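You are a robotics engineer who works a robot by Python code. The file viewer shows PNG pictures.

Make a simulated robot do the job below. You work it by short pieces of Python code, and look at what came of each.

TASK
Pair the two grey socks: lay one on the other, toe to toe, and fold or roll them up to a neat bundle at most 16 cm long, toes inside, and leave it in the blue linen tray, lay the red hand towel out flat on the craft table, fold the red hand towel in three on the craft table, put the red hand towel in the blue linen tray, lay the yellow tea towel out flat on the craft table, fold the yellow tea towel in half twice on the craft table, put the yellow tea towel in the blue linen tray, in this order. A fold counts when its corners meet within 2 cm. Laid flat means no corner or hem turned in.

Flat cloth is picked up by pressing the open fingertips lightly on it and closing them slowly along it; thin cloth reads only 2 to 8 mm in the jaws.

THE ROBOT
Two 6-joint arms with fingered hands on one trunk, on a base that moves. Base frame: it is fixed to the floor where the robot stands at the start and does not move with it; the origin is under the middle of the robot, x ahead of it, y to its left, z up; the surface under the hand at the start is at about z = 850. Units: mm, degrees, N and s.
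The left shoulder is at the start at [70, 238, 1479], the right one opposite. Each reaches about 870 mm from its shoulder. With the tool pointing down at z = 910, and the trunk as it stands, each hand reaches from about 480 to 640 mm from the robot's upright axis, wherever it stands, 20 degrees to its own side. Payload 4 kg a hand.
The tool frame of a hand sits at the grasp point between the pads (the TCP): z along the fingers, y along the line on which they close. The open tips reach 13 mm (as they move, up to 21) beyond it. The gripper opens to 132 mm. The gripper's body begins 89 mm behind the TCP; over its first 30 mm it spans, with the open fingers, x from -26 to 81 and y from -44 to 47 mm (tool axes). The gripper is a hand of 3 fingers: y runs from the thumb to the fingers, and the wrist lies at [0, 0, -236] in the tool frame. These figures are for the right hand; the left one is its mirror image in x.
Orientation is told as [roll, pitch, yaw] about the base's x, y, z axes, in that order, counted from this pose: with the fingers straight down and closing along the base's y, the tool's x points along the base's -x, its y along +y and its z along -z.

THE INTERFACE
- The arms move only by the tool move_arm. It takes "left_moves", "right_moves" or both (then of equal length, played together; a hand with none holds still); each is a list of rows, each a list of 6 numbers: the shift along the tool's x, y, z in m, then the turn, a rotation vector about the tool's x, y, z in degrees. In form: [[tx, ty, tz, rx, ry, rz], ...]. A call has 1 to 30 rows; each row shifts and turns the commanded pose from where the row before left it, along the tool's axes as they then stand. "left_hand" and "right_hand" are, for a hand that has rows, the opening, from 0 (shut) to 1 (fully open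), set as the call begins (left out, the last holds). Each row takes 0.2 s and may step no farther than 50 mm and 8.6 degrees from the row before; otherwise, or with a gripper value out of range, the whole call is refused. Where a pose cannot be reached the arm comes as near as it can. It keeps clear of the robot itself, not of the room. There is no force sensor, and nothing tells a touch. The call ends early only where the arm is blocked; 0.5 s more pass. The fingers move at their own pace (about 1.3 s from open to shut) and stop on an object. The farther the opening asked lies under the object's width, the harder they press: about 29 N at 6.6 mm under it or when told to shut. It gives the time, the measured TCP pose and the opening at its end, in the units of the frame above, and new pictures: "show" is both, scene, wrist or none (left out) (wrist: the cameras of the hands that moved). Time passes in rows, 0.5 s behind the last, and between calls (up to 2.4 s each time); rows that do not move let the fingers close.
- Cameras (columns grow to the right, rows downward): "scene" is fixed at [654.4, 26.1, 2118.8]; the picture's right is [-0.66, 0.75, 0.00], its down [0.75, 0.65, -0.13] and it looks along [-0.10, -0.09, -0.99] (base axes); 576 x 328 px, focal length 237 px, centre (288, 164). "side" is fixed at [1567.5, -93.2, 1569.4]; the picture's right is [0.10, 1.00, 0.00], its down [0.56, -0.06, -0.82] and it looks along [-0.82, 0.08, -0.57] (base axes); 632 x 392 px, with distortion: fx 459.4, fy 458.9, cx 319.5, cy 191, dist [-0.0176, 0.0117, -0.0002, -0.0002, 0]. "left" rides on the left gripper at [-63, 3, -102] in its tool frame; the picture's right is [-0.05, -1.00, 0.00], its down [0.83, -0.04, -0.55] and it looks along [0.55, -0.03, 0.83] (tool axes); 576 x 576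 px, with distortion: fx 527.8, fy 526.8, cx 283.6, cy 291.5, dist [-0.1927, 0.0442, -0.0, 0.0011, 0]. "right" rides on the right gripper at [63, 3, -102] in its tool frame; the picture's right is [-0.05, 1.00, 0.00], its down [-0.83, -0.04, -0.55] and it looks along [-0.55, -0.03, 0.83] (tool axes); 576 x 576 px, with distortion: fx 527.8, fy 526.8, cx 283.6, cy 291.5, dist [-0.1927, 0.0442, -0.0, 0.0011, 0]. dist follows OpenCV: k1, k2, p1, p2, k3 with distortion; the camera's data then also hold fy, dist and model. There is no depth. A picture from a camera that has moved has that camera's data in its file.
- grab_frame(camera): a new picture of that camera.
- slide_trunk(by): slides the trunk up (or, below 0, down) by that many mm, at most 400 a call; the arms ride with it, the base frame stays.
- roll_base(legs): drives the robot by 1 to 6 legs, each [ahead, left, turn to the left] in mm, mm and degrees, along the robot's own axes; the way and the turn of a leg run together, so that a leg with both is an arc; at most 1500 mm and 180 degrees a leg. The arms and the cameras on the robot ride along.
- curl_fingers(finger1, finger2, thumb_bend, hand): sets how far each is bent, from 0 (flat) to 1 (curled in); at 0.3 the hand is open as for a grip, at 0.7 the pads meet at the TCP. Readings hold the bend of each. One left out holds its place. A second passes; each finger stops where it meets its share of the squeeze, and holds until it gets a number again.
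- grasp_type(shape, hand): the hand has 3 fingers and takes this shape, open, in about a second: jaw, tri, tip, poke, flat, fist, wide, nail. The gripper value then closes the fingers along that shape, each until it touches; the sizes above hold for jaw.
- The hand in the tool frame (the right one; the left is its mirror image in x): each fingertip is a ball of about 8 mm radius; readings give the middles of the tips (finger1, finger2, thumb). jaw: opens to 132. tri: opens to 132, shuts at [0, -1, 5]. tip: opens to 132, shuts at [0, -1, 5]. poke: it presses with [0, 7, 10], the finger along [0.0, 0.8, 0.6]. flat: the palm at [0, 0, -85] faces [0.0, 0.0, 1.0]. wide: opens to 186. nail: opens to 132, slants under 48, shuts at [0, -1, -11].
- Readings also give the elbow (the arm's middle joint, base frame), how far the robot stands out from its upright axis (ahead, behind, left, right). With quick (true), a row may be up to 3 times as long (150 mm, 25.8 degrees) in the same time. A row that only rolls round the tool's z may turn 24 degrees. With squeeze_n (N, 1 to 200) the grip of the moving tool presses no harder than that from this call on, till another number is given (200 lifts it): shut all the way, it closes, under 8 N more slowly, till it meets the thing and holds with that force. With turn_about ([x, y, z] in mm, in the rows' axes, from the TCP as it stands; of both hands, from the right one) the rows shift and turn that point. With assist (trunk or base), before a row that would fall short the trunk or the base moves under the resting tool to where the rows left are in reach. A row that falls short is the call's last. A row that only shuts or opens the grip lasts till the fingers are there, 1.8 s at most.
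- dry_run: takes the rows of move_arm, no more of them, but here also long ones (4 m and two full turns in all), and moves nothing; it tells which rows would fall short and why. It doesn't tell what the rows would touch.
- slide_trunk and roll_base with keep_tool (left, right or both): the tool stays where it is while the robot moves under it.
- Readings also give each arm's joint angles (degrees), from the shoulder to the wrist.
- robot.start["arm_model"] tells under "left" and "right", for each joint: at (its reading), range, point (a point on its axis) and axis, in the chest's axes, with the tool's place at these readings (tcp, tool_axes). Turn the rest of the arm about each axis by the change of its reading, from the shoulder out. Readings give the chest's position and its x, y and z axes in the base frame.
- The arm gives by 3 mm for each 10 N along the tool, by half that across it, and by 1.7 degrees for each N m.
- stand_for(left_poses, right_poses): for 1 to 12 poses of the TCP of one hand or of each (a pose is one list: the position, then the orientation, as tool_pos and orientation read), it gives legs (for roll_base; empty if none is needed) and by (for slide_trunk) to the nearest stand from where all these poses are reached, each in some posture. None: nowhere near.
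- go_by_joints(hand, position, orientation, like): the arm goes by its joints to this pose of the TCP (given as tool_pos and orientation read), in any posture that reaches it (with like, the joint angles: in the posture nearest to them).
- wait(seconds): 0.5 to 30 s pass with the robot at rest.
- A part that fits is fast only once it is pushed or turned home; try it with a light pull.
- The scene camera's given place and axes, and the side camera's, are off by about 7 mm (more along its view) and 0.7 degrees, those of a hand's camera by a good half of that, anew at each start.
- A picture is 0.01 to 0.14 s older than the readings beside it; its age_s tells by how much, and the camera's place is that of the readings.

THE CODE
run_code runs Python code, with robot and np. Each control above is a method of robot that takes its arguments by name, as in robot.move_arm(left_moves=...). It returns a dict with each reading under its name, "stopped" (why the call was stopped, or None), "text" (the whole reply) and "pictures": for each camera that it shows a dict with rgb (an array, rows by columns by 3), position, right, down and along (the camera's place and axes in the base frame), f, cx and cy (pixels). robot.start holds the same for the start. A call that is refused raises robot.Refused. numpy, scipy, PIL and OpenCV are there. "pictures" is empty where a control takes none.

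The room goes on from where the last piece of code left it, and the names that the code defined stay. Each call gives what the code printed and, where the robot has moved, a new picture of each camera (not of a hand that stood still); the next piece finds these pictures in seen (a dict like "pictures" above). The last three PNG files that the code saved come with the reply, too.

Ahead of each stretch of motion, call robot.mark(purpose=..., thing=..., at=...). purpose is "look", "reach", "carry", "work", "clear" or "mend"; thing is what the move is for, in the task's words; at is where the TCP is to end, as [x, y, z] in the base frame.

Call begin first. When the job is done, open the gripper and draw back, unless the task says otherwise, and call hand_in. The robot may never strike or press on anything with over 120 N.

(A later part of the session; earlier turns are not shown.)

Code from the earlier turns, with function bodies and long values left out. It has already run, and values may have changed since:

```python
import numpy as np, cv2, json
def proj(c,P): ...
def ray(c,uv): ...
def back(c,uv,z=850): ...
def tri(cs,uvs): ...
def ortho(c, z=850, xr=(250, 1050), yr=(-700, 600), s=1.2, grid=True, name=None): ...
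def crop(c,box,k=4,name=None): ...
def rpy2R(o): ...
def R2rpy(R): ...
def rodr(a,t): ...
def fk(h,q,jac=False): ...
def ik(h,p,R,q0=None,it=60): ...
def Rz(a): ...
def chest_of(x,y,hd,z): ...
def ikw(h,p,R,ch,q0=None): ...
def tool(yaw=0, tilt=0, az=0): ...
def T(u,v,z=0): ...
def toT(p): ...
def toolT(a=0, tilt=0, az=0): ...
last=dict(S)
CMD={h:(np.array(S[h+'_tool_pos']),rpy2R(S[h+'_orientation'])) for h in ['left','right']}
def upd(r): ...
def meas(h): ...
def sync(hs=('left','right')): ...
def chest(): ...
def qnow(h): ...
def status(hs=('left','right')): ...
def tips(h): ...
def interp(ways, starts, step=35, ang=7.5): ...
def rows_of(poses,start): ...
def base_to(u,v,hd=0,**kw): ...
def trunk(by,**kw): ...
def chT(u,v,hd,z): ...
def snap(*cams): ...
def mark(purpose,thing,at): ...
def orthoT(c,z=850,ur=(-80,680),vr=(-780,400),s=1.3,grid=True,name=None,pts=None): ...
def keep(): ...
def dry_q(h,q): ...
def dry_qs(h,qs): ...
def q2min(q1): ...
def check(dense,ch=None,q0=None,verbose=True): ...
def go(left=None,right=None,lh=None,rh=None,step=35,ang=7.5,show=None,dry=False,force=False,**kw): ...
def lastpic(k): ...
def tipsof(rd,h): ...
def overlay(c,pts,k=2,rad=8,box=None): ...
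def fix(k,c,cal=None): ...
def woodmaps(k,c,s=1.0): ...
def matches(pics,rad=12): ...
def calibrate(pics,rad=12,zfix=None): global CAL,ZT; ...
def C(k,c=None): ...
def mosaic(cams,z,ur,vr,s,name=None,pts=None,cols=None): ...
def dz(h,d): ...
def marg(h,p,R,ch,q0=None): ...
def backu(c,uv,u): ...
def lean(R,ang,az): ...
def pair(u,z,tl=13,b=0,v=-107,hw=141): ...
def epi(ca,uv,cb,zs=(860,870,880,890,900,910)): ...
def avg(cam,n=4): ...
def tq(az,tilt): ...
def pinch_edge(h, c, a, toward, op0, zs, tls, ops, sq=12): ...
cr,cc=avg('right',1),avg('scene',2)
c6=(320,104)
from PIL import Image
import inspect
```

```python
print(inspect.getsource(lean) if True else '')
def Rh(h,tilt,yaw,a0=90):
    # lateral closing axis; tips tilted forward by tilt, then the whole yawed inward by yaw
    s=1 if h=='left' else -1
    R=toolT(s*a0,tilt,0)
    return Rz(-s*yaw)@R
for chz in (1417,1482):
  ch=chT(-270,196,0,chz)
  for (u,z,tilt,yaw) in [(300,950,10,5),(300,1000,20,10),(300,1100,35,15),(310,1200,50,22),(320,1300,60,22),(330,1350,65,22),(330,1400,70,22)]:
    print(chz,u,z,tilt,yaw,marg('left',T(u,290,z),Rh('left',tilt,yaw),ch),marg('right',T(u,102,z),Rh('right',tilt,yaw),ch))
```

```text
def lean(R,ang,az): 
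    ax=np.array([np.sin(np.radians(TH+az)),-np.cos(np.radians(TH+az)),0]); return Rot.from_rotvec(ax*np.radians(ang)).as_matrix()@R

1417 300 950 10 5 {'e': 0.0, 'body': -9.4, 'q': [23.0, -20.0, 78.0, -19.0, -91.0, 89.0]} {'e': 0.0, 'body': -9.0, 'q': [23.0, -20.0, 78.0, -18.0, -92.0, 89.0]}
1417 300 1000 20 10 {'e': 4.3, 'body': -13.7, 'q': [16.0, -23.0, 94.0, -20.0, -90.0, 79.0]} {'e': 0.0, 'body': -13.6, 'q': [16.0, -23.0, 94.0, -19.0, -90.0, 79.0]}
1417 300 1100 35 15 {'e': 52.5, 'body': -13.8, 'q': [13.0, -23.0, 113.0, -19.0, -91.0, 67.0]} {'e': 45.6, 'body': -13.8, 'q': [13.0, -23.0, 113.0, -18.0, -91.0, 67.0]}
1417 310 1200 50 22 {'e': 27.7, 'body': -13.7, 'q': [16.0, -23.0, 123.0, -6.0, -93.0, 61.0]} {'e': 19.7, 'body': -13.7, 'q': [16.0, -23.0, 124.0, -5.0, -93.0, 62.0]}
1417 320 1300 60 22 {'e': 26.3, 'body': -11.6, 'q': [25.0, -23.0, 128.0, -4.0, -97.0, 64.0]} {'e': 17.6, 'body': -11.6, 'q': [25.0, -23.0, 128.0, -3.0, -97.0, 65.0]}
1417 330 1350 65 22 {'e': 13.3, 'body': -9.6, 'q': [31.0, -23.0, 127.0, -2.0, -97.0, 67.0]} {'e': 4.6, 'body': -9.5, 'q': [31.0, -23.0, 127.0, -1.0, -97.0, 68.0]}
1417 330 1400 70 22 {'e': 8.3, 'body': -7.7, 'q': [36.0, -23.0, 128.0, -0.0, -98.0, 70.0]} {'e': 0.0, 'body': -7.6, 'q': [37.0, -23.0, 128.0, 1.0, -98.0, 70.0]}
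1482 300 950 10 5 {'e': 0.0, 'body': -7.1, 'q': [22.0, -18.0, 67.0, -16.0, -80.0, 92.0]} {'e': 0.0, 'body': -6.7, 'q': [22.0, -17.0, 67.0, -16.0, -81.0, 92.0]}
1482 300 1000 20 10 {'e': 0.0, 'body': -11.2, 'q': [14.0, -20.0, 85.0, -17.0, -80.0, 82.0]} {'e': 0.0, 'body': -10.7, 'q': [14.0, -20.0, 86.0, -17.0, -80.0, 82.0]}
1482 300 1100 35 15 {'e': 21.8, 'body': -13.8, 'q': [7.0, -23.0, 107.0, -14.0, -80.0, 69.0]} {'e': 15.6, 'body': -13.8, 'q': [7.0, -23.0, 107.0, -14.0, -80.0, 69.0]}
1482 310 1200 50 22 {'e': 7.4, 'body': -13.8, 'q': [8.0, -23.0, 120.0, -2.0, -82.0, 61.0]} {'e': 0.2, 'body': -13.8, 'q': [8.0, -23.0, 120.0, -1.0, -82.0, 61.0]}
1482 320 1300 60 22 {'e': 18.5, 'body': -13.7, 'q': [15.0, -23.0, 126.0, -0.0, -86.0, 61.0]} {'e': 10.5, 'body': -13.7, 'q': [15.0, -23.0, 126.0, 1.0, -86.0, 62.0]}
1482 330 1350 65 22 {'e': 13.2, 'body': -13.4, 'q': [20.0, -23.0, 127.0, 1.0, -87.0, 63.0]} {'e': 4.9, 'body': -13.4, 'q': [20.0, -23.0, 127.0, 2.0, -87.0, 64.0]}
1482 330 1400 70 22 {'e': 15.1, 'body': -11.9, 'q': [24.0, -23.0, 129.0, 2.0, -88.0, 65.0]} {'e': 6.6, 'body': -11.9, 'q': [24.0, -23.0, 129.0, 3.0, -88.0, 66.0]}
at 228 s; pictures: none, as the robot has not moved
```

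```python
def Rd(h,tilt,inw):
    s=1 if h=='left' else -1
    return lean(toolT(s*90,inw,-s*90),tilt,0)
print(Rd('left',60,27)[:,2], toT(Rd('left',60,27)[:,2]*100+T(0,0,0)))
for chz in (1417,1482):
  ch=chT(-270,196,0,chz)
  for (u,z,tilt,inw) in [(310,950,5,18),(310,1000,12,22),(320,1100,30,26),(330,1200,45,28),(340,1300,58,28),(350,1350,62,28),(350,1400,68,28)]:
    print(chz,u,z,tilt,inw,marg('left',T(u,290,z),Rd('left',tilt,inw),ch),marg('right',T(u,102,z),Rd('right',tilt,inw),ch))
```

```text
[ 0.84950805 -0.28260027 -0.44550326] [ 77.16342849 -45.39904997 -44.55032621]
1417 310 950 5 18 {'e': 0.0, 'body': 2.9, 'q': [28.0, -9.0, 72.0, 9.0, -94.0, 94.0]} {'e': 0.0, 'body': 3.3, 'q': [28.0, -9.0, 72.0, 10.0, -94.0, 94.0]}
1417 310 1000 12 22 {'e': 0.0, 'body': 2.2, 'q': [24.0, -9.0, 86.0, 14.0, -97.0, 93.0]} {'e': 0.0, 'body': 2.7, 'q': [24.0, -8.0, 86.0, 14.0, -97.0, 93.0]}
1417 320 1100 30 26 {'e': 0.2, 'body': 0.6, 'q': [20.0, -9.0, 105.0, 17.0, -96.0, 90.0]} {'e': 0.2, 'body': 1.3, 'q': [20.0, -8.0, 105.0, 18.0, -96.0, 90.0]}
1417 330 1200 45 28 {'e': 0.0, 'body': 0.9, 'q': [22.0, -9.0, 116.0, 19.0, -95.0, 88.0]} {'e': 0.0, 'body': 1.8, 'q': [22.0, -9.0, 116.0, 20.0, -94.0, 88.0]}
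1417 340 1300 58 28 {'e': 0.0, 'body': 1.6, 'q': [29.0, -11.0, 122.0, 18.0, -94.0, 86.0]} {'e': 0.0, 'body': 2.7, 'q': [29.0, -10.0, 122.0, 19.0, -94.0, 86.0]}
1417 350 1350 62 28 {'e': 0.1, 'body': 4.1, 'q': [35.0, -11.0, 121.0, 18.0, -96.0, 87.0]} {'e': 0.1, 'body': 5.1, 'q': [35.0, -10.0, 121.0, 19.0, -95.0, 87.0]}
1417 350 1400 68 28 {'e': 0.0, 'body': 5.3, 'q': [39.0, -11.0, 122.0, 18.0, -95.0, 86.0]} {'e': 0.0, 'body': 6.4, 'q': [40.0, -10.0, 122.0, 19.0, -95.0, 87.0]}
1482 310 950 5 18 {'e': 0.0, 'body': 4.1, 'q': [28.0, -8.0, 60.0, 10.0, -82.0, 92.0]} {'e': 0.0, 'body': 4.4, 'q': [28.0, -8.0, 60.0, 11.0, -82.0, 92.0]}
1482 310 1000 12 22 {'e': 0.0, 'body': 2.6, 'q': [22.0, -8.0, 77.0, 14.0, -86.0, 90.0]} {'e': 0.0, 'body': 3.0, 'q': [22.0, -7.0, 77.0, 15.0, -86.0, 90.0]}
1482 320 1100 30 26 {'e': 0.0, 'body': 1.3, 'q': [15.0, -8.0, 99.0, 18.0, -85.0, 86.0]} {'e': 0.0, 'body': 1.9, 'q': [15.0, -7.0, 99.0, 19.0, -85.0, 86.0]}
1482 330 1200 45 28 {'e': 0.1, 'body': 0.6, 'q': [15.0, -9.0, 112.0, 21.0, -85.0, 83.0]} {'e': 0.1, 'body': 1.4, 'q': [15.0, -8.0, 112.0, 21.0, -84.0, 84.0]}
1482 340 1300 58 28 {'e': 0.0, 'body': -1.1, 'q': [19.0, -11.0, 120.0, 20.0, -85.0, 81.0]} {'e': 0.0, 'body': -0.1, 'q': [19.0, -10.0, 120.0, 20.0, -85.0, 82.0]}
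1482 350 1350 62 28 {'e': 0.0, 'body': 0.6, 'q': [25.0, -11.0, 121.0, 19.0, -87.0, 82.0]} {'e': 0.0, 'body': 1.6, 'q': [25.0, -10.0, 121.0, 20.0, -86.0, 83.0]}
1482 350 1400 68 28 {'e': 0.1, 'body': 1.1, 'q': [28.0, -11.0, 123.0, 19.0, -87.0, 81.0]} {'e': 0.1, 'body': 2.2, 'q': [29.0, -10.0, 123.0, 20.0, -87.0, 82.0]}
at 228 s; pictures: none, as the robot has not moved
```

```python
mark('work','red hand towel',T(315,196,1020))
go(left=[(T(295,298,915),Rd('left',0,14)),(T(315,290,1020),Rd('left',15,23))],
   right=[(T(316,118,910),Rd('right',0,12)),(T(315,104,1020),Rd('right',15,23))],step=25)
status()
```

```text
left T [ 313.2  291.3 1019.8] meas-cmd [-2.   0.9 -0.2] rot err 0.2 open 6.6 q [ 23.  -8.  89.  15. -97.  93.]
right T [ 313.2  103.1 1021.9] meas-cmd [-1.5 -1.2  1.9] rot err 0.1 open 6.5 q [ 23.  -8.  90.  15. -97.  93.]
base T [-270.  196.] hd -0.1 chest z 1417.1 t 230.2
at 230 s; pictures: scene, right, left, side
```

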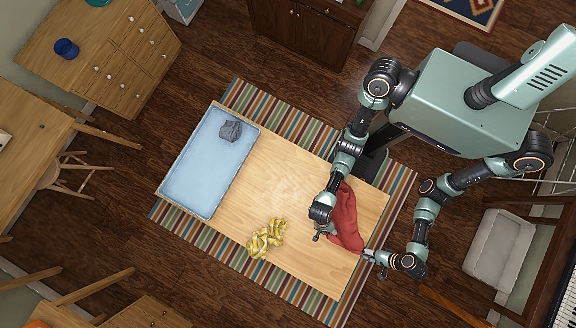

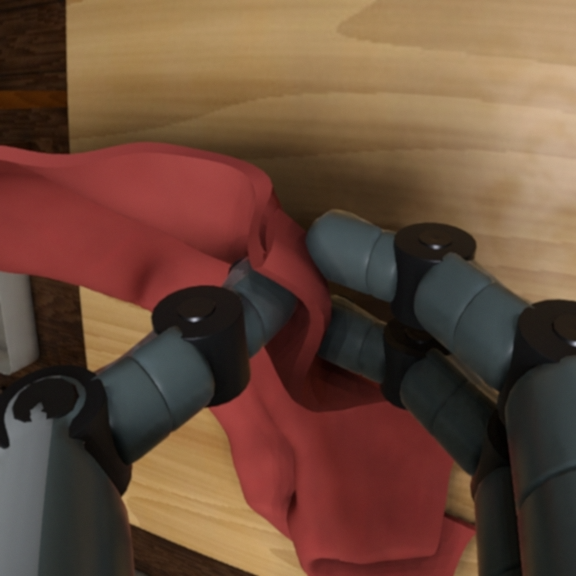

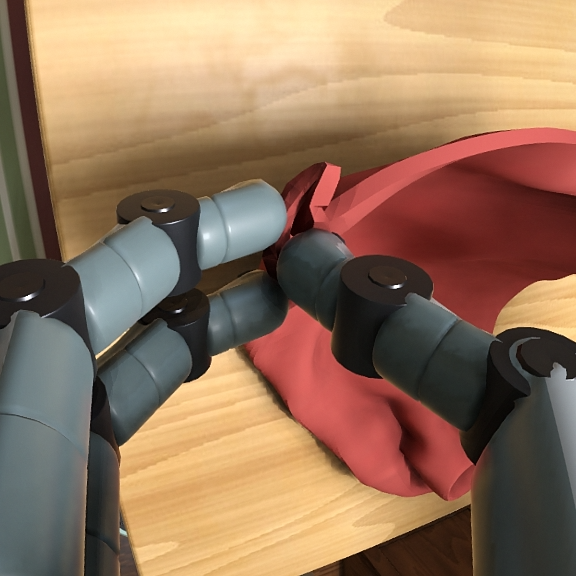

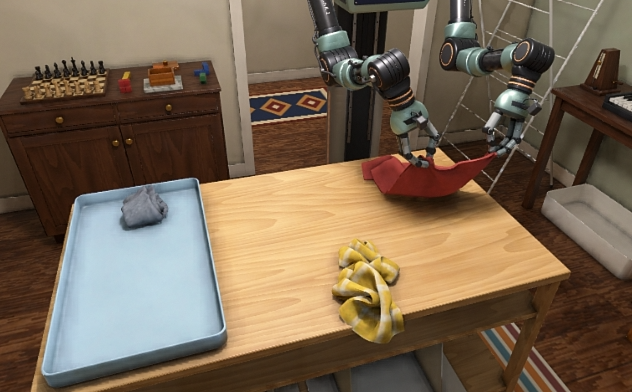

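```python
mark('work','red hand towel',T(348,196,1340))
go(left=[(T(325,292,1110),Rd('left',30,27)),(T(335,293,1210),Rd('left',45,29)),(T(348,294,1340),Rd('left',61,28))],
   right=[(T(325,100,1110),Rd('right',30,27)),(T(335,99,1210),Rd('right',45,29)),(T(348,98,1340),Rd('right',61,28))],step=28)
status()
```

```text
left T [ 343.8  295.3 1341.3] meas-cmd [-4.4  0.4  1.3] rot err 0.4 open 6.7 q [ 34.  -9. 122.  20. -96.  88.]
right T [ 344.9   97.1 1341.5] meas-cmd [-2.9 -1.5  1.5] rot err 0.1 open 6.4 q [ 34.  -9. 122.  20. -96.  88.]
base T [-270.  196.] hd -0.1 chest z 1417.1 t 233.4
at 233 s; pictures: scene, right, left, side
```

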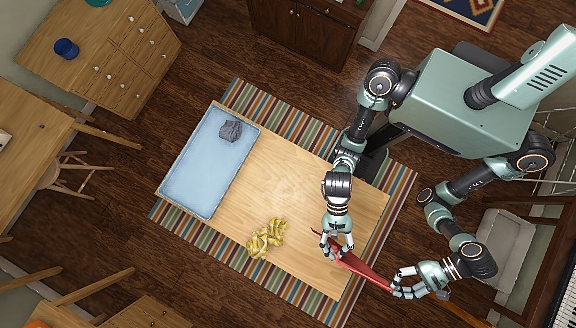

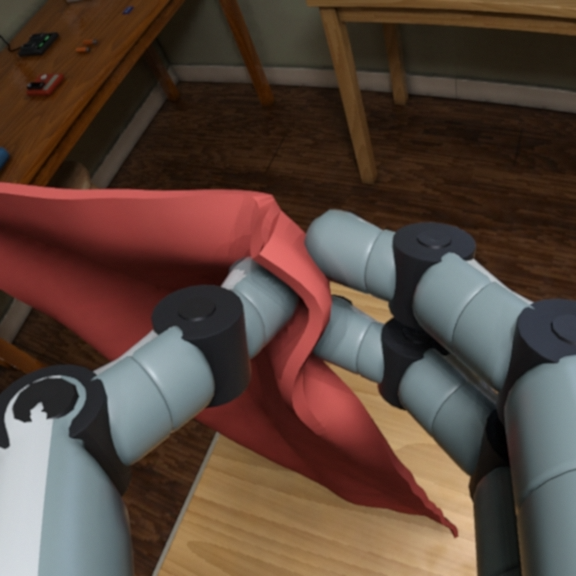

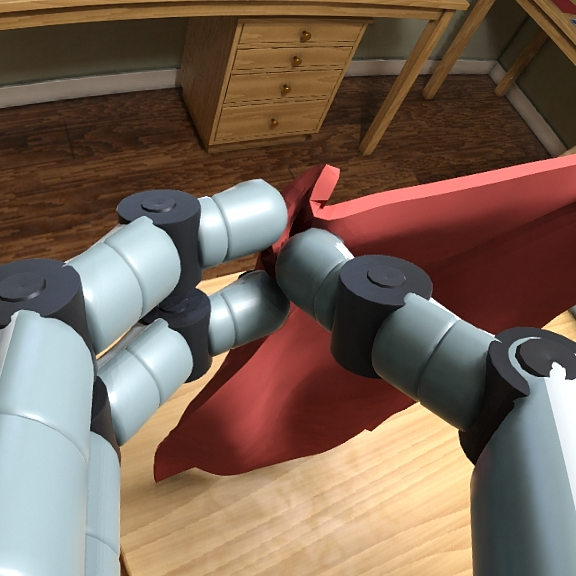

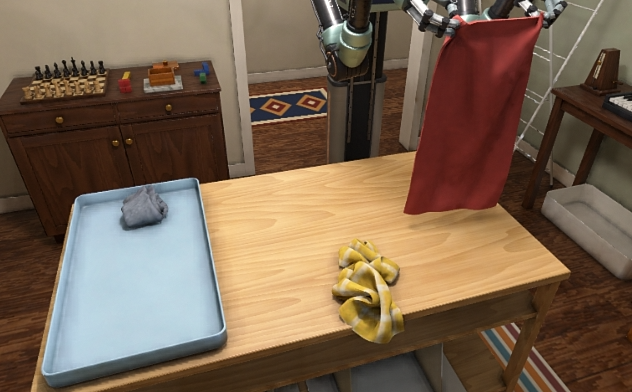

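```python
cs={k:avg(k,3) for k in ['scene','side','left','right']}
crop(cs['side'],(380,0,580,230),4,'s.png')
print(toT(tri([cs['side'],cs['right']],[(404,212),(457,535)])[0]) if isinstance(tri([cs['side'],cs['right']],[(404,212),(457,535)]),tuple) else toT(tri([cs['side'],cs['right']],[(404,212),(457,535)])))
r=tri([cs['side'],cs['left']],[(498,205),(156,481)]); print(r)
```

```text
[337.59508662  49.39371416 893.45507303]
(array([671.89068868, 444.53959006, 888.86138558]), [4.0, 4.0])
at 236 s; pictures: s.png
```

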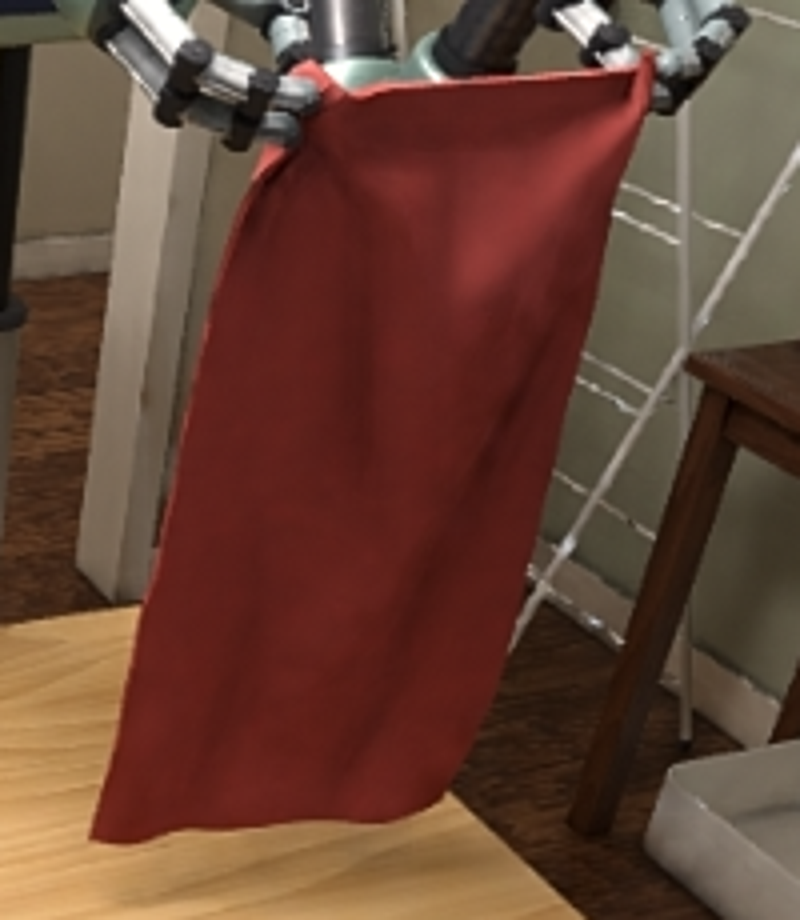

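```python
for chz in (1417,1350,1300,1250):
  ch=chT(-268,170,0,chz)
  for (u,z,tilt,inw) in [(410,915,25,12),(410,915,35,15),(465,868,15,0),(465,868,20,0),(465,868,25,0),(465,868,30,0),(465,868,35,0),(465,868,40,0)]:
    print(chz,u,z,tilt,inw,marg('left',T(u,268,z),Rd('left',tilt,inw),ch))
print({k:v for k,v in last.items() if 'stand' in k or 'out' in k})
```

```text
1417 410 915 25 12 {'e': 0.0, 'body': 3.9, 'q': [33.0, -10.0, 55.0, 2.0, -62.0, 90.0]}
1417 410 915 35 15 {'e': 0.0, 'body': 2.0, 'q': [25.0, -9.0, 63.0, 7.0, -53.0, 84.0]}
1417 465 868 15 0 {'e': 57.0, 'body': 8.1, 'q': [51.0, -11.0, 22.0, -11.0, -58.0, 104.0]}
1417 465 868 20 0 {'e': 42.9, 'body': 7.4, 'q': [49.0, -12.0, 22.0, -12.0, -53.0, 104.0]}
1417 465 868 25 0 {'e': 30.5, 'body': 6.6, 'q': [48.0, -12.0, 22.0, -14.0, -46.0, 105.0]}
1417 465 868 30 0 {'e': 21.1, 'body': 8.3, 'q': [57.0, -12.0, 2.0, -20.0, -31.0, 113.0]}
1417 465 868 35 0 {'e': 15.0, 'body': 7.3, 'q': [53.0, -12.0, 6.0, -25.0, -27.0, 117.0]}
1417 465 868 40 0 {'e': 20.7, 'body': 5.7, 'q': [48.0, -13.0, 13.0, -30.0, -24.0, 120.0]}
1350 410 915 25 12 {'e': 0.0, 'body': 2.5, 'q': [32.0, -11.0, 67.0, 1.0, -75.0, 91.0]}
1350 410 915 35 15 {'e': 0.0, 'body': 0.6, 'q': [25.0, -11.0, 75.0, 5.0, -65.0, 86.0]}
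1350 465 868 15 0 {'e': 30.1, 'body': 9.2, 'q': [66.0, -12.0, 2.0, -9.0, -54.0, 106.0]}
1350 465 868 20 0 {'e': 15.1, 'body': 8.7, 'q': [65.0, -12.0, 3.0, -12.0, -49.0, 107.0]}
1350 465 868 25 0 {'e': 0.0, 'body': 6.8, 'q': [54.0, -13.0, 20.0, -15.0, -51.0, 106.0]}
1350 465 868 30 0 {'e': 0.0, 'body': 4.1, 'q': [45.0, -14.0, 35.0, -17.0, -52.0, 104.0]}
1350 465 868 35 0 {'e': 0.0, 'body': 2.2, 'q': [40.0, -14.0, 42.0, -19.0, -49.0, 104.0]}
1350 465 868 40 0 {'e': 0.0, 'body': 0.2, 'q': [35.0, -15.0, 47.0, -21.0, -44.0, 104.0]}
1300 410 915 25 12 {'e': 0.0, 'body': 2.2, 'q': [34.0, -12.0, 74.0, -0.0, -83.0, 92.0]}
1300 410 915 35 15 {'e': 0.0, 'body': 0.1, 'q': [26.0, -12.0, 82.0, 4.0, -74.0, 87.0]}
1300 465 868 15 0 {'e': 14.1, 'body': 8.6, 'q': [69.0, -12.0, 5.0, -8.0, -60.0, 105.0]}
1300 465 868 20 0 {'e': 0.1, 'body': 7.0, 'q': [56.0, -13.0, 27.0, -12.0, -65.0, 103.0]}
1300 465 868 25 0 {'e': 0.0, 'body': 4.5, 'q': [48.0, -14.0, 41.0, -14.0, -65.0, 102.0]}
1300 465 868 30 0 {'e': 0.0, 'body': 2.3, 'q': [43.0, -15.0, 49.0, -16.0, -63.0, 101.0]}
1300 465 868 35 0 {'e': 0.0, 'body': 0.3, 'q': [38.0, -16.0, 54.0, -18.0, -59.0, 100.0]}
1300 465 868 40 0 {'e': 0.0, 'body': -1.7, 'q': [34.0, -16.0, 59.0, -20.0, -54.0, 100.0]}
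1250 410 915 25 12 {'e': 0.0, 'body': 2.5, 'q': [37.0, -13.0, 78.0, -1.0, -90.0, 93.0]}
1250 410 915 35 15 {'e': 0.0, 'body': 0.2, 'q': [29.0, -13.0, 87.0, 3.0, -81.0, 88.0]}
1250 465 868 15 0 {'e': 0.2, 'body': 7.8, 'q': [63.0, -13.0, 24.0, -9.0, -74.0, 102.0]}
1250 465 868 20 0 {'e': 0.0, 'body': 5.7, 'q': [54.0, -14.0, 40.0, -12.0, -76.0, 101.0]}
1250 465 868 25 0 {'e': 0.0, 'body': 3.5, 'q': [48.0, -15.0, 50.0, -14.0, -74.0, 100.0]}
1250 465 868 30 0 {'e': 0.0, 'body': 1.4, 'q': [43.0, -16.0, 57.0, -16.0, -71.0, 99.0]}
1250 465 868 35 0 {'e': 0.0, 'body': -0.7, 'q': [38.0, -17.0, 62.0, -18.0, -67.0, 98.0]}
1250 465 868 40 0 {'e': 0.0, 'body': -2.8, 'q': [34.0, -17.0, 67.0, -20.0, -62.0, 98.0]}
{'stands out': [642.0, 256.0, 301.0, 300.0], 'left hand out of reach, approached as far as the arm can': 'row 1', "left joints allow a turn about the tool's z of": [260.0, -80.0], "right joints allow a turn about the tool's z of": [80.0, -260.0]}
at 236 s; pictures: none, as the robot has not moved
```

```python
mark('work','red hand towel',T(-25,170,1340))
base_to(-640,170,0); status()
mark('work','red hand towel',T(15,170,915))
b=toT(last['robot x, y, heading'][:2])
trunk(-150); status()
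p=toT(CMD['left'][0]); print(p)
```

```text
left T [ -34.   268.  1342.8] meas-cmd [0. 0. 0.] rot err 0.0 open 6.7 q [ 34.  -8. 119.  20. -94.  87.]
right T [ -30.9   71.2 1342.6] meas-cmd [0. 0. 0.] rot err 0.0 open 6.4 q [ 35.  -8. 118.  21. -94.  88.]
base T [-647.  168.] hd 0.1 chest z 1415.4 t 239.1
left T [ -32.9  269.4 1192.8] meas-cmd [0. 0. 0.] rot err 0.0 open 6.7 q [ 34.  -8. 119.  20. -94.  87.]
right T [ -31.6   71.4 1193.9] meas-cmd [0. 0. 0.] rot err 0.0 open 6.4 q [ 34.  -8. 119.  21. -94.  88.]
base T [-647.  168.] hd 0.1 chest z 1268.0 t 241.5
[ -32.93815316  269.40098711 1192.8       ]
at 242 s; pictures: scene, right, left, side
```

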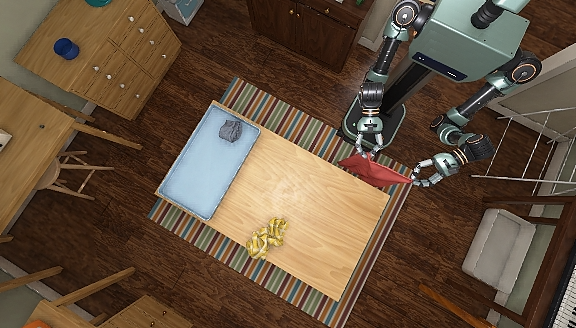

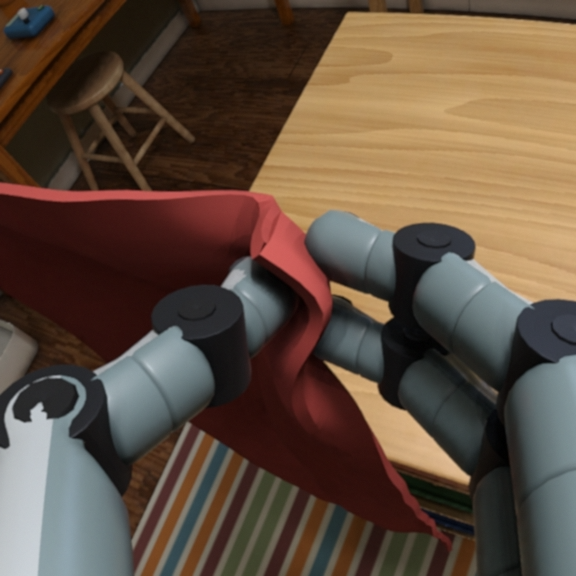

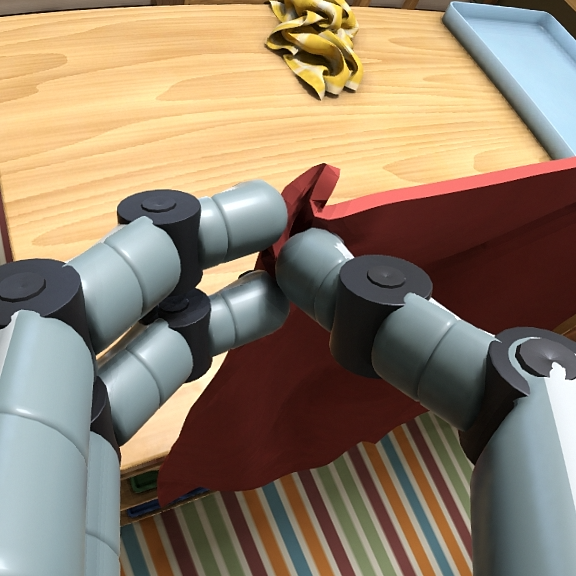

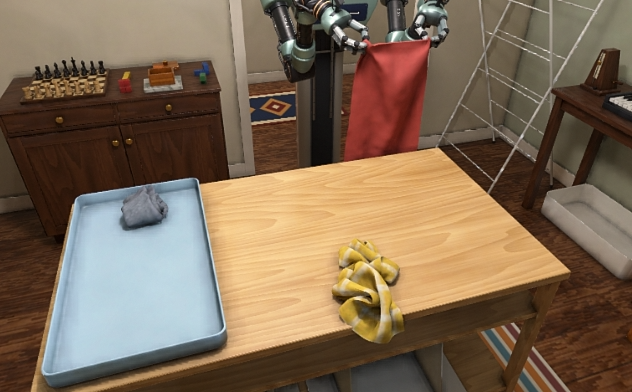

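```python
mark('work','red hand towel',T(425,170,905))
go(left=[(T(-12,269,1060),Rd('left',42,22)),(T(45,269,905),Rd('left',25,11))],
   right=[(T(-12,71,1060),Rd('right',42,22)),(T(45,71,905),Rd('right',25,11))],step=35)
base_to(-275,170,0); status()
```

```text
left T [423.7 270.9 899.4] meas-cmd [0. 0. 0.] rot err 0.0 open 4.0 q [ 39. -12.  69.  -0. -83.  93.]
right T [425.6  73.  900.7] meas-cmd [0. 0. 0.] rot err 0.0 open 6.5 q [ 39. -12.  69.  -0. -82.  93.]
base T [-272.  173.] hd -0.1 chest z 1268.7 t 247.7
at 248 s; pictures: scene, right, left, side
```

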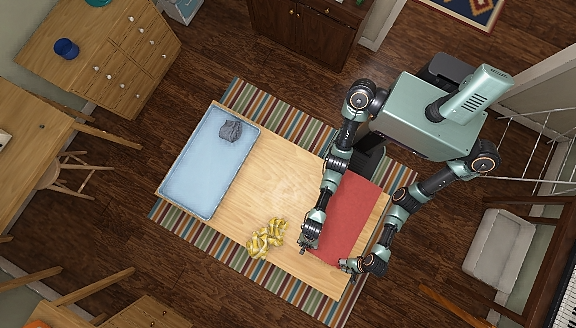

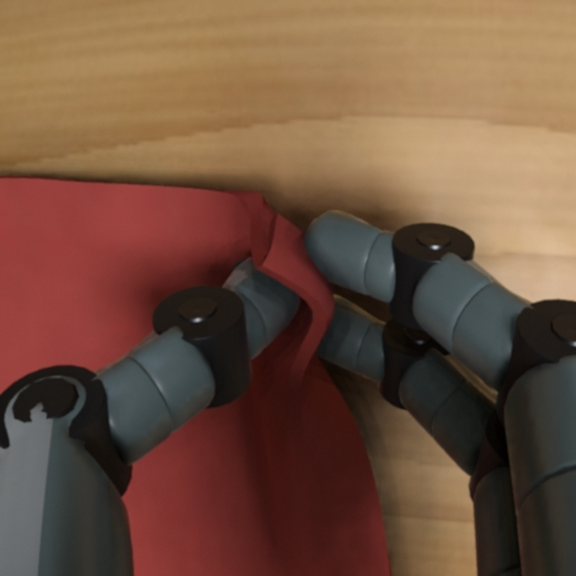

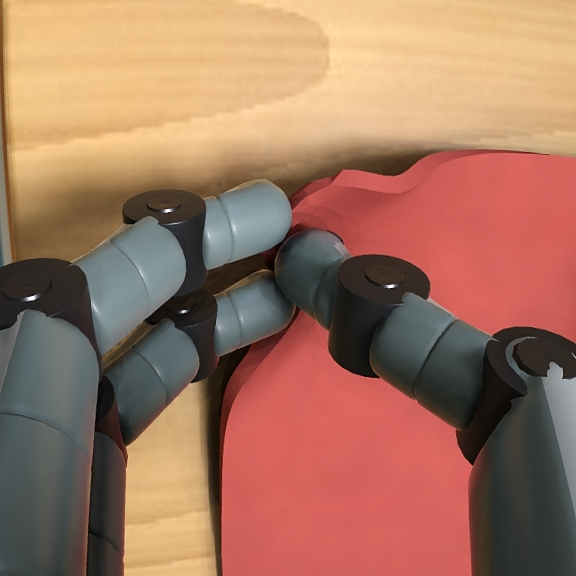

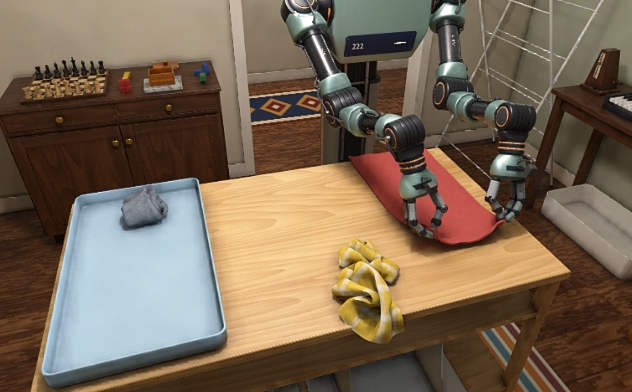

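```python
cs={k:avg(k,3) for k in ['scene','side','left','right']}
mosaic([cs['scene'],cs['side'],cs['left'],cs['right']],854,(-80,560),(-20,380),1.2,name='m.png',cols=4)
crop(cs['side'],(330,120,560,270),4,'s.png')
```

```text
at 248 s; pictures: m.png, s.png
```

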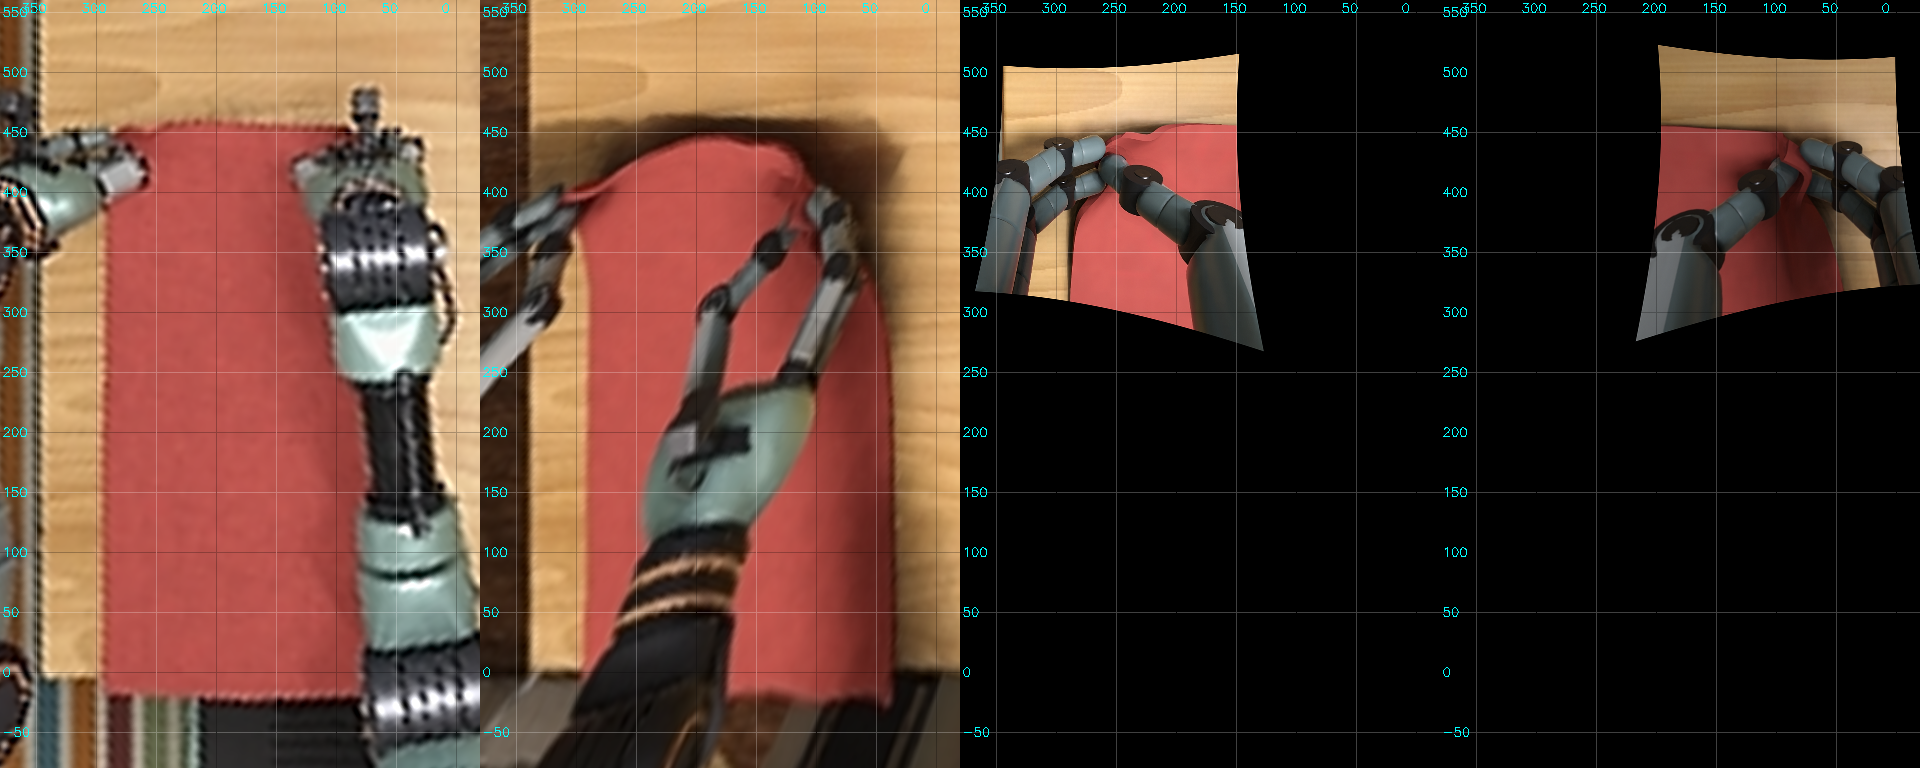

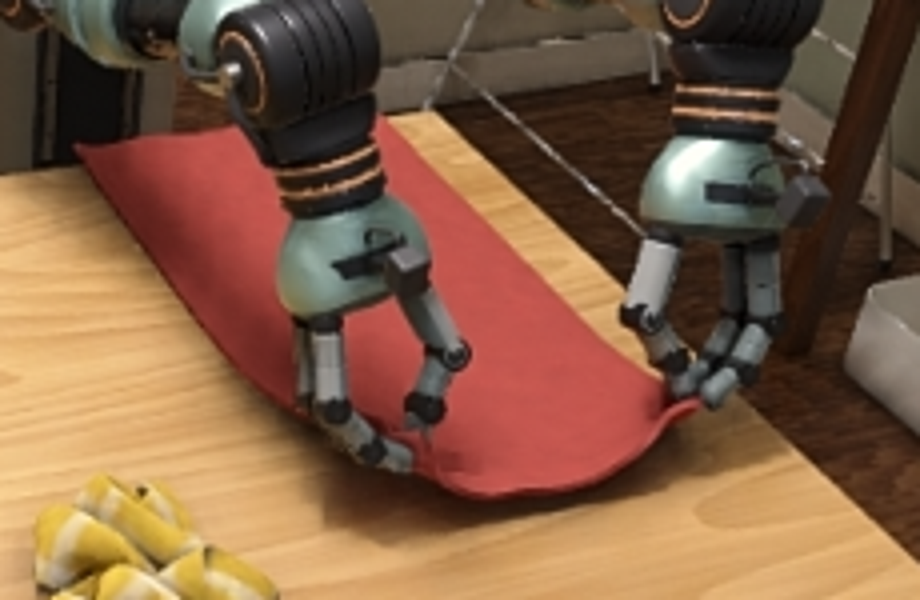

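```python
mark('work','red hand towel',T(463,175,869))
go(left=[(T(450,275,885),Rd('left',22,6)),(T(463,279,869),Rd('left',19,2))],
   right=[(T(451,73,886),Rd('right',22,6)),(T(464,72,870),Rd('right',19,2))],step=12)
print(toT(tips('left')).round(1),toT(tips('right')).round(1)); status()
mark('clear','red hand towel',T(455,175,900))
go(left=[(T(463,291,871),Rd('left',19,2)),(T(460,297,880),Rd('left',19,2))],
   right=[(T(464,60,871),Rd('right',19,2)),(T(461,52,880),Rd('right',19,2))],step=7,lh=0.4,rh=0.4)
status()
```

```text
[[476.  286.1 871.3]
 [453.  283.  864.8]
 [464.  271.9 869.5]] [[476.2  64.6 868.8]
 [453.2  65.3 862.3]
 [464.7  82.4 868.6]]
left T [463.1 276.9 871.7] meas-cmd [ 0.5 -2.   2.7] rot err 0.3 open 4.0 q [ 55. -12.  36.  -8. -72.  99.]
right T [463.4  72.7 870.3] meas-cmd [-0.7  0.5  0.3] rot err 0.4 open 6.6 q [ 56. -13.  35.  -8. -72. 100.]
base T [-272.  173.] hd -0.1 chest z 1268.8 t 249.2
left T [460.4 295.7 881.2] meas-cmd [ 0.6 -1.2  1.2] rot err 0.3 open 53.0 q [ 53. -10.  43.  -7. -77.  97.]
right T [460.3  52.2 880.6] meas-cmd [-0.7  0.   0.6] rot err 0.4 open 53.2 q [ 53. -11.  43.  -7. -76.  98.]
base T [-272.  173.] hd -0.1 chest z 1268.7 t 250.6
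at 251 s; pictures: scene, right, left, side
```

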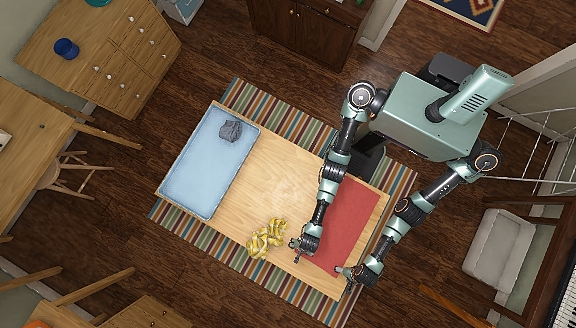

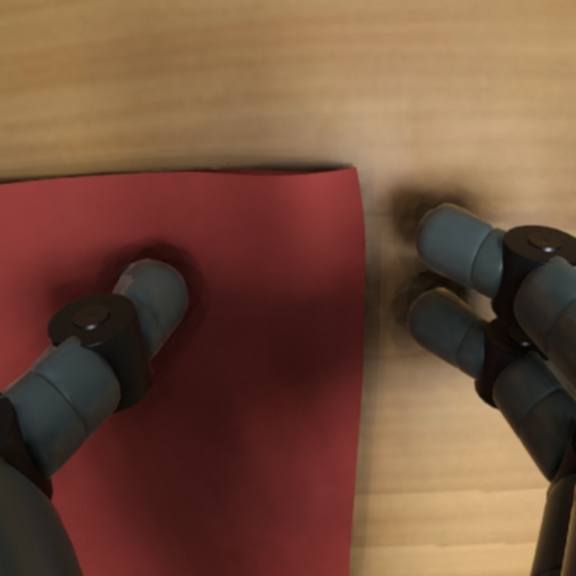

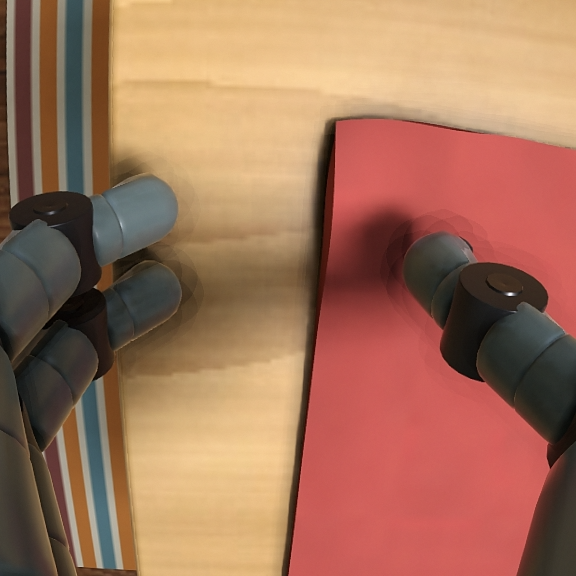

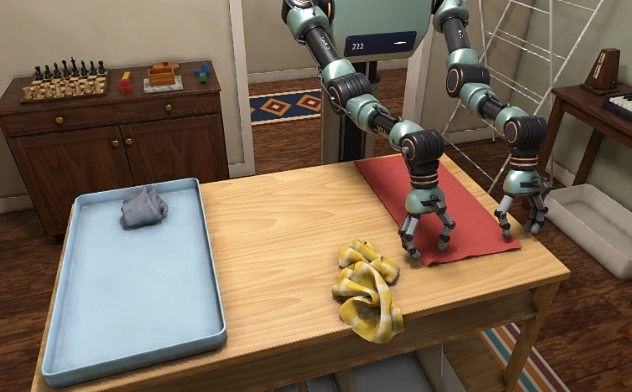

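```python
cs={k:avg(k,3) for k in ['scene','side','left','right']}
mosaic([cs['scene'],cs['side'],cs['left'],cs['right']],854,(-40,560),(-20,380),1.2,name='m.png',cols=4)
print('far right corner',toT(back(cs['right'],(355,167),854)).round(1),'far left',toT(back(cs['left'],(336,121),856)).round(1))
def Rg(h,tilt,yaw):
    s=1 if h=='left' else -1
    return toolT(-s*yaw,tilt,-s*yaw)
def Re(h,tilt,inw):
    s=1 if h=='left' else -1
    return lean(toolT(0,inw,-s*90),tilt,0)
for bu in (-370,-400,-450,-500):
  for chz in (1270,1350,1420):
    ch=chT(bu,165,0,chz)
    print(bu,chz,[ (marg('left',T(2,265,860),Rg('left',45,y),ch)) for y in (25,35)], marg('left',T(295,265,875),Re('left',5,12),ch))
```

```text
far right corner [[489.7  38.9 854. ]] far left [[496.7 283.5 856. ]]
-370 1270 [{'e': 63.2, 'body': -14.3, 'q': [-39.0, -23.0, 137.0, 10.0, -65.0, -59.0]}, {'e': 0.0, 'body': -13.6, 'q': [-35.0, -22.0, 136.0, 17.0, -71.0, -54.0]}] {'e': 0.0, 'body': 9.3, 'q': [49.0, -9.0, 50.0, 5.0, -93.0, 7.0]}
-370 1350 [{'e': 0.0, 'body': -14.0, 'q': [-37.0, -23.0, 122.0, 16.0, -50.0, -52.0]}, {'e': 0.0, 'body': -5.2, 'q': [-34.0, -14.0, 122.0, 23.0, -56.0, -54.0]}] {'e': 0.0, 'body': 10.7, 'q': [51.0, -9.0, 31.0, 6.0, -77.0, 5.0]}
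-370 1420 [{'e': 0.0, 'body': -7.0, 'q': [-34.0, -16.0, 108.0, 21.0, -38.0, -51.0]}, {'e': 0.0, 'body': -1.0, 'q': [-31.0, -10.0, 107.0, 30.0, -45.0, -58.0]}] {'e': 18.0, 'body': 10.0, 'q': [46.0, -8.0, 30.0, 6.0, -68.0, 4.0]}
-400 1270 [{'e': 48.2, 'body': -14.2, 'q': [-32.0, -23.0, 133.0, 7.0, -66.0, -53.0]}, {'e': 0.0, 'body': -10.7, 'q': [-28.0, -20.0, 132.0, 16.0, -72.0, -50.0]}] {'e': 0.0, 'body': 12.5, 'q': [60.0, -8.0, 29.0, 7.0, -83.0, 6.0]}
-400 1350 [{'e': 0.0, 'body': -12.1, 'q': [-32.0, -21.0, 119.0, 14.0, -51.0, -47.0]}, {'e': 0.2, 'body': -3.9, 'q': [-28.0, -13.0, 119.0, 22.0, -58.0, -51.0]}] {'e': 19.7, 'body': 13.3, 'q': [67.0, -8.0, 2.0, 9.0, -63.0, 4.0]}
-400 1420 [{'e': 0.0, 'body': -6.0, 'q': [-28.0, -15.0, 105.0, 19.0, -40.0, -47.0]}, {'e': 0.2, 'body': -0.3, 'q': [-26.0, -9.0, 104.0, 28.0, -46.0, -55.0]}] {'e': 40.0, 'body': 10.7, 'q': [47.0, -8.0, 30.0, 6.0, -68.0, 4.0]}
-450 1270 [{'e': 18.4, 'body': -14.1, 'q': [-21.0, -23.0, 127.0, 5.0, -68.0, -43.0]}, {'e': 0.1, 'body': -6.6, 'q': [-18.0, -16.0, 125.0, 16.0, -74.0, -44.0]}] {'e': 41.2, 'body': 13.8, 'q': [75.0, -7.0, 2.0, 9.0, -70.0, 5.0]}
-450 1350 [{'e': 0.1, 'body': -9.0, 'q': [-22.0, -18.0, 113.0, 11.0, -54.0, -41.0]}, {'e': 0.0, 'body': -2.0, 'q': [-19.0, -11.0, 112.0, 21.0, -59.0, -47.0]}] {'e': 53.2, 'body': 12.5, 'q': [54.0, -7.0, 30.0, 6.0, -73.0, 6.0]}
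-450 1420 [{'e': 0.0, 'body': -4.3, 'q': [-20.0, -13.0, 99.0, 16.0, -42.0, -43.0]}, {'e': 0.0, 'body': 0.8, 'q': [-17.0, -8.0, 98.0, 26.0, -48.0, -52.0]}] {'e': 77.4, 'body': 11.7, 'q': [48.0, -7.0, 30.0, 6.0, -67.0, 5.0]}
-500 1270 [{'e': 0.0, 'body': -11.8, 'q': [-11.0, -21.0, 119.0, 5.0, -69.0, -37.0]}, {'e': 0.0, 'body': -3.4, 'q': [-8.0, -12.0, 117.0, 16.0, -74.0, -40.0]}] {'e': 86.9, 'body': 14.6, 'q': [76.0, -6.0, 2.0, 9.0, -70.0, 6.0]}
-500 1350 [{'e': 0.0, 'body': -6.2, 'q': [-13.0, -15.0, 106.0, 10.0, -55.0, -37.0]}, {'e': 0.0, 'body': -0.3, 'q': [-10.0, -9.0, 105.0, 21.0, -60.0, -44.0]}] {'e': 91.8, 'body': 13.3, 'q': [55.0, -7.0, 30.0, 6.0, -72.0, 6.0]}
-500 1420 [{'e': 0.0, 'body': -2.7, 'q': [-11.0, -12.0, 92.0, 15.0, -42.0, -39.0]}, {'e': 0.0, 'body': 1.8, 'q': [-8.0, -7.0, 91.0, 26.0, -48.0, -50.0]}] {'e': 115.4, 'body': 12.6, 'q': [50.0, -6.0, 30.0, 5.0, -66.0, 6.0]}
at 251 s; pictures: m.png
```

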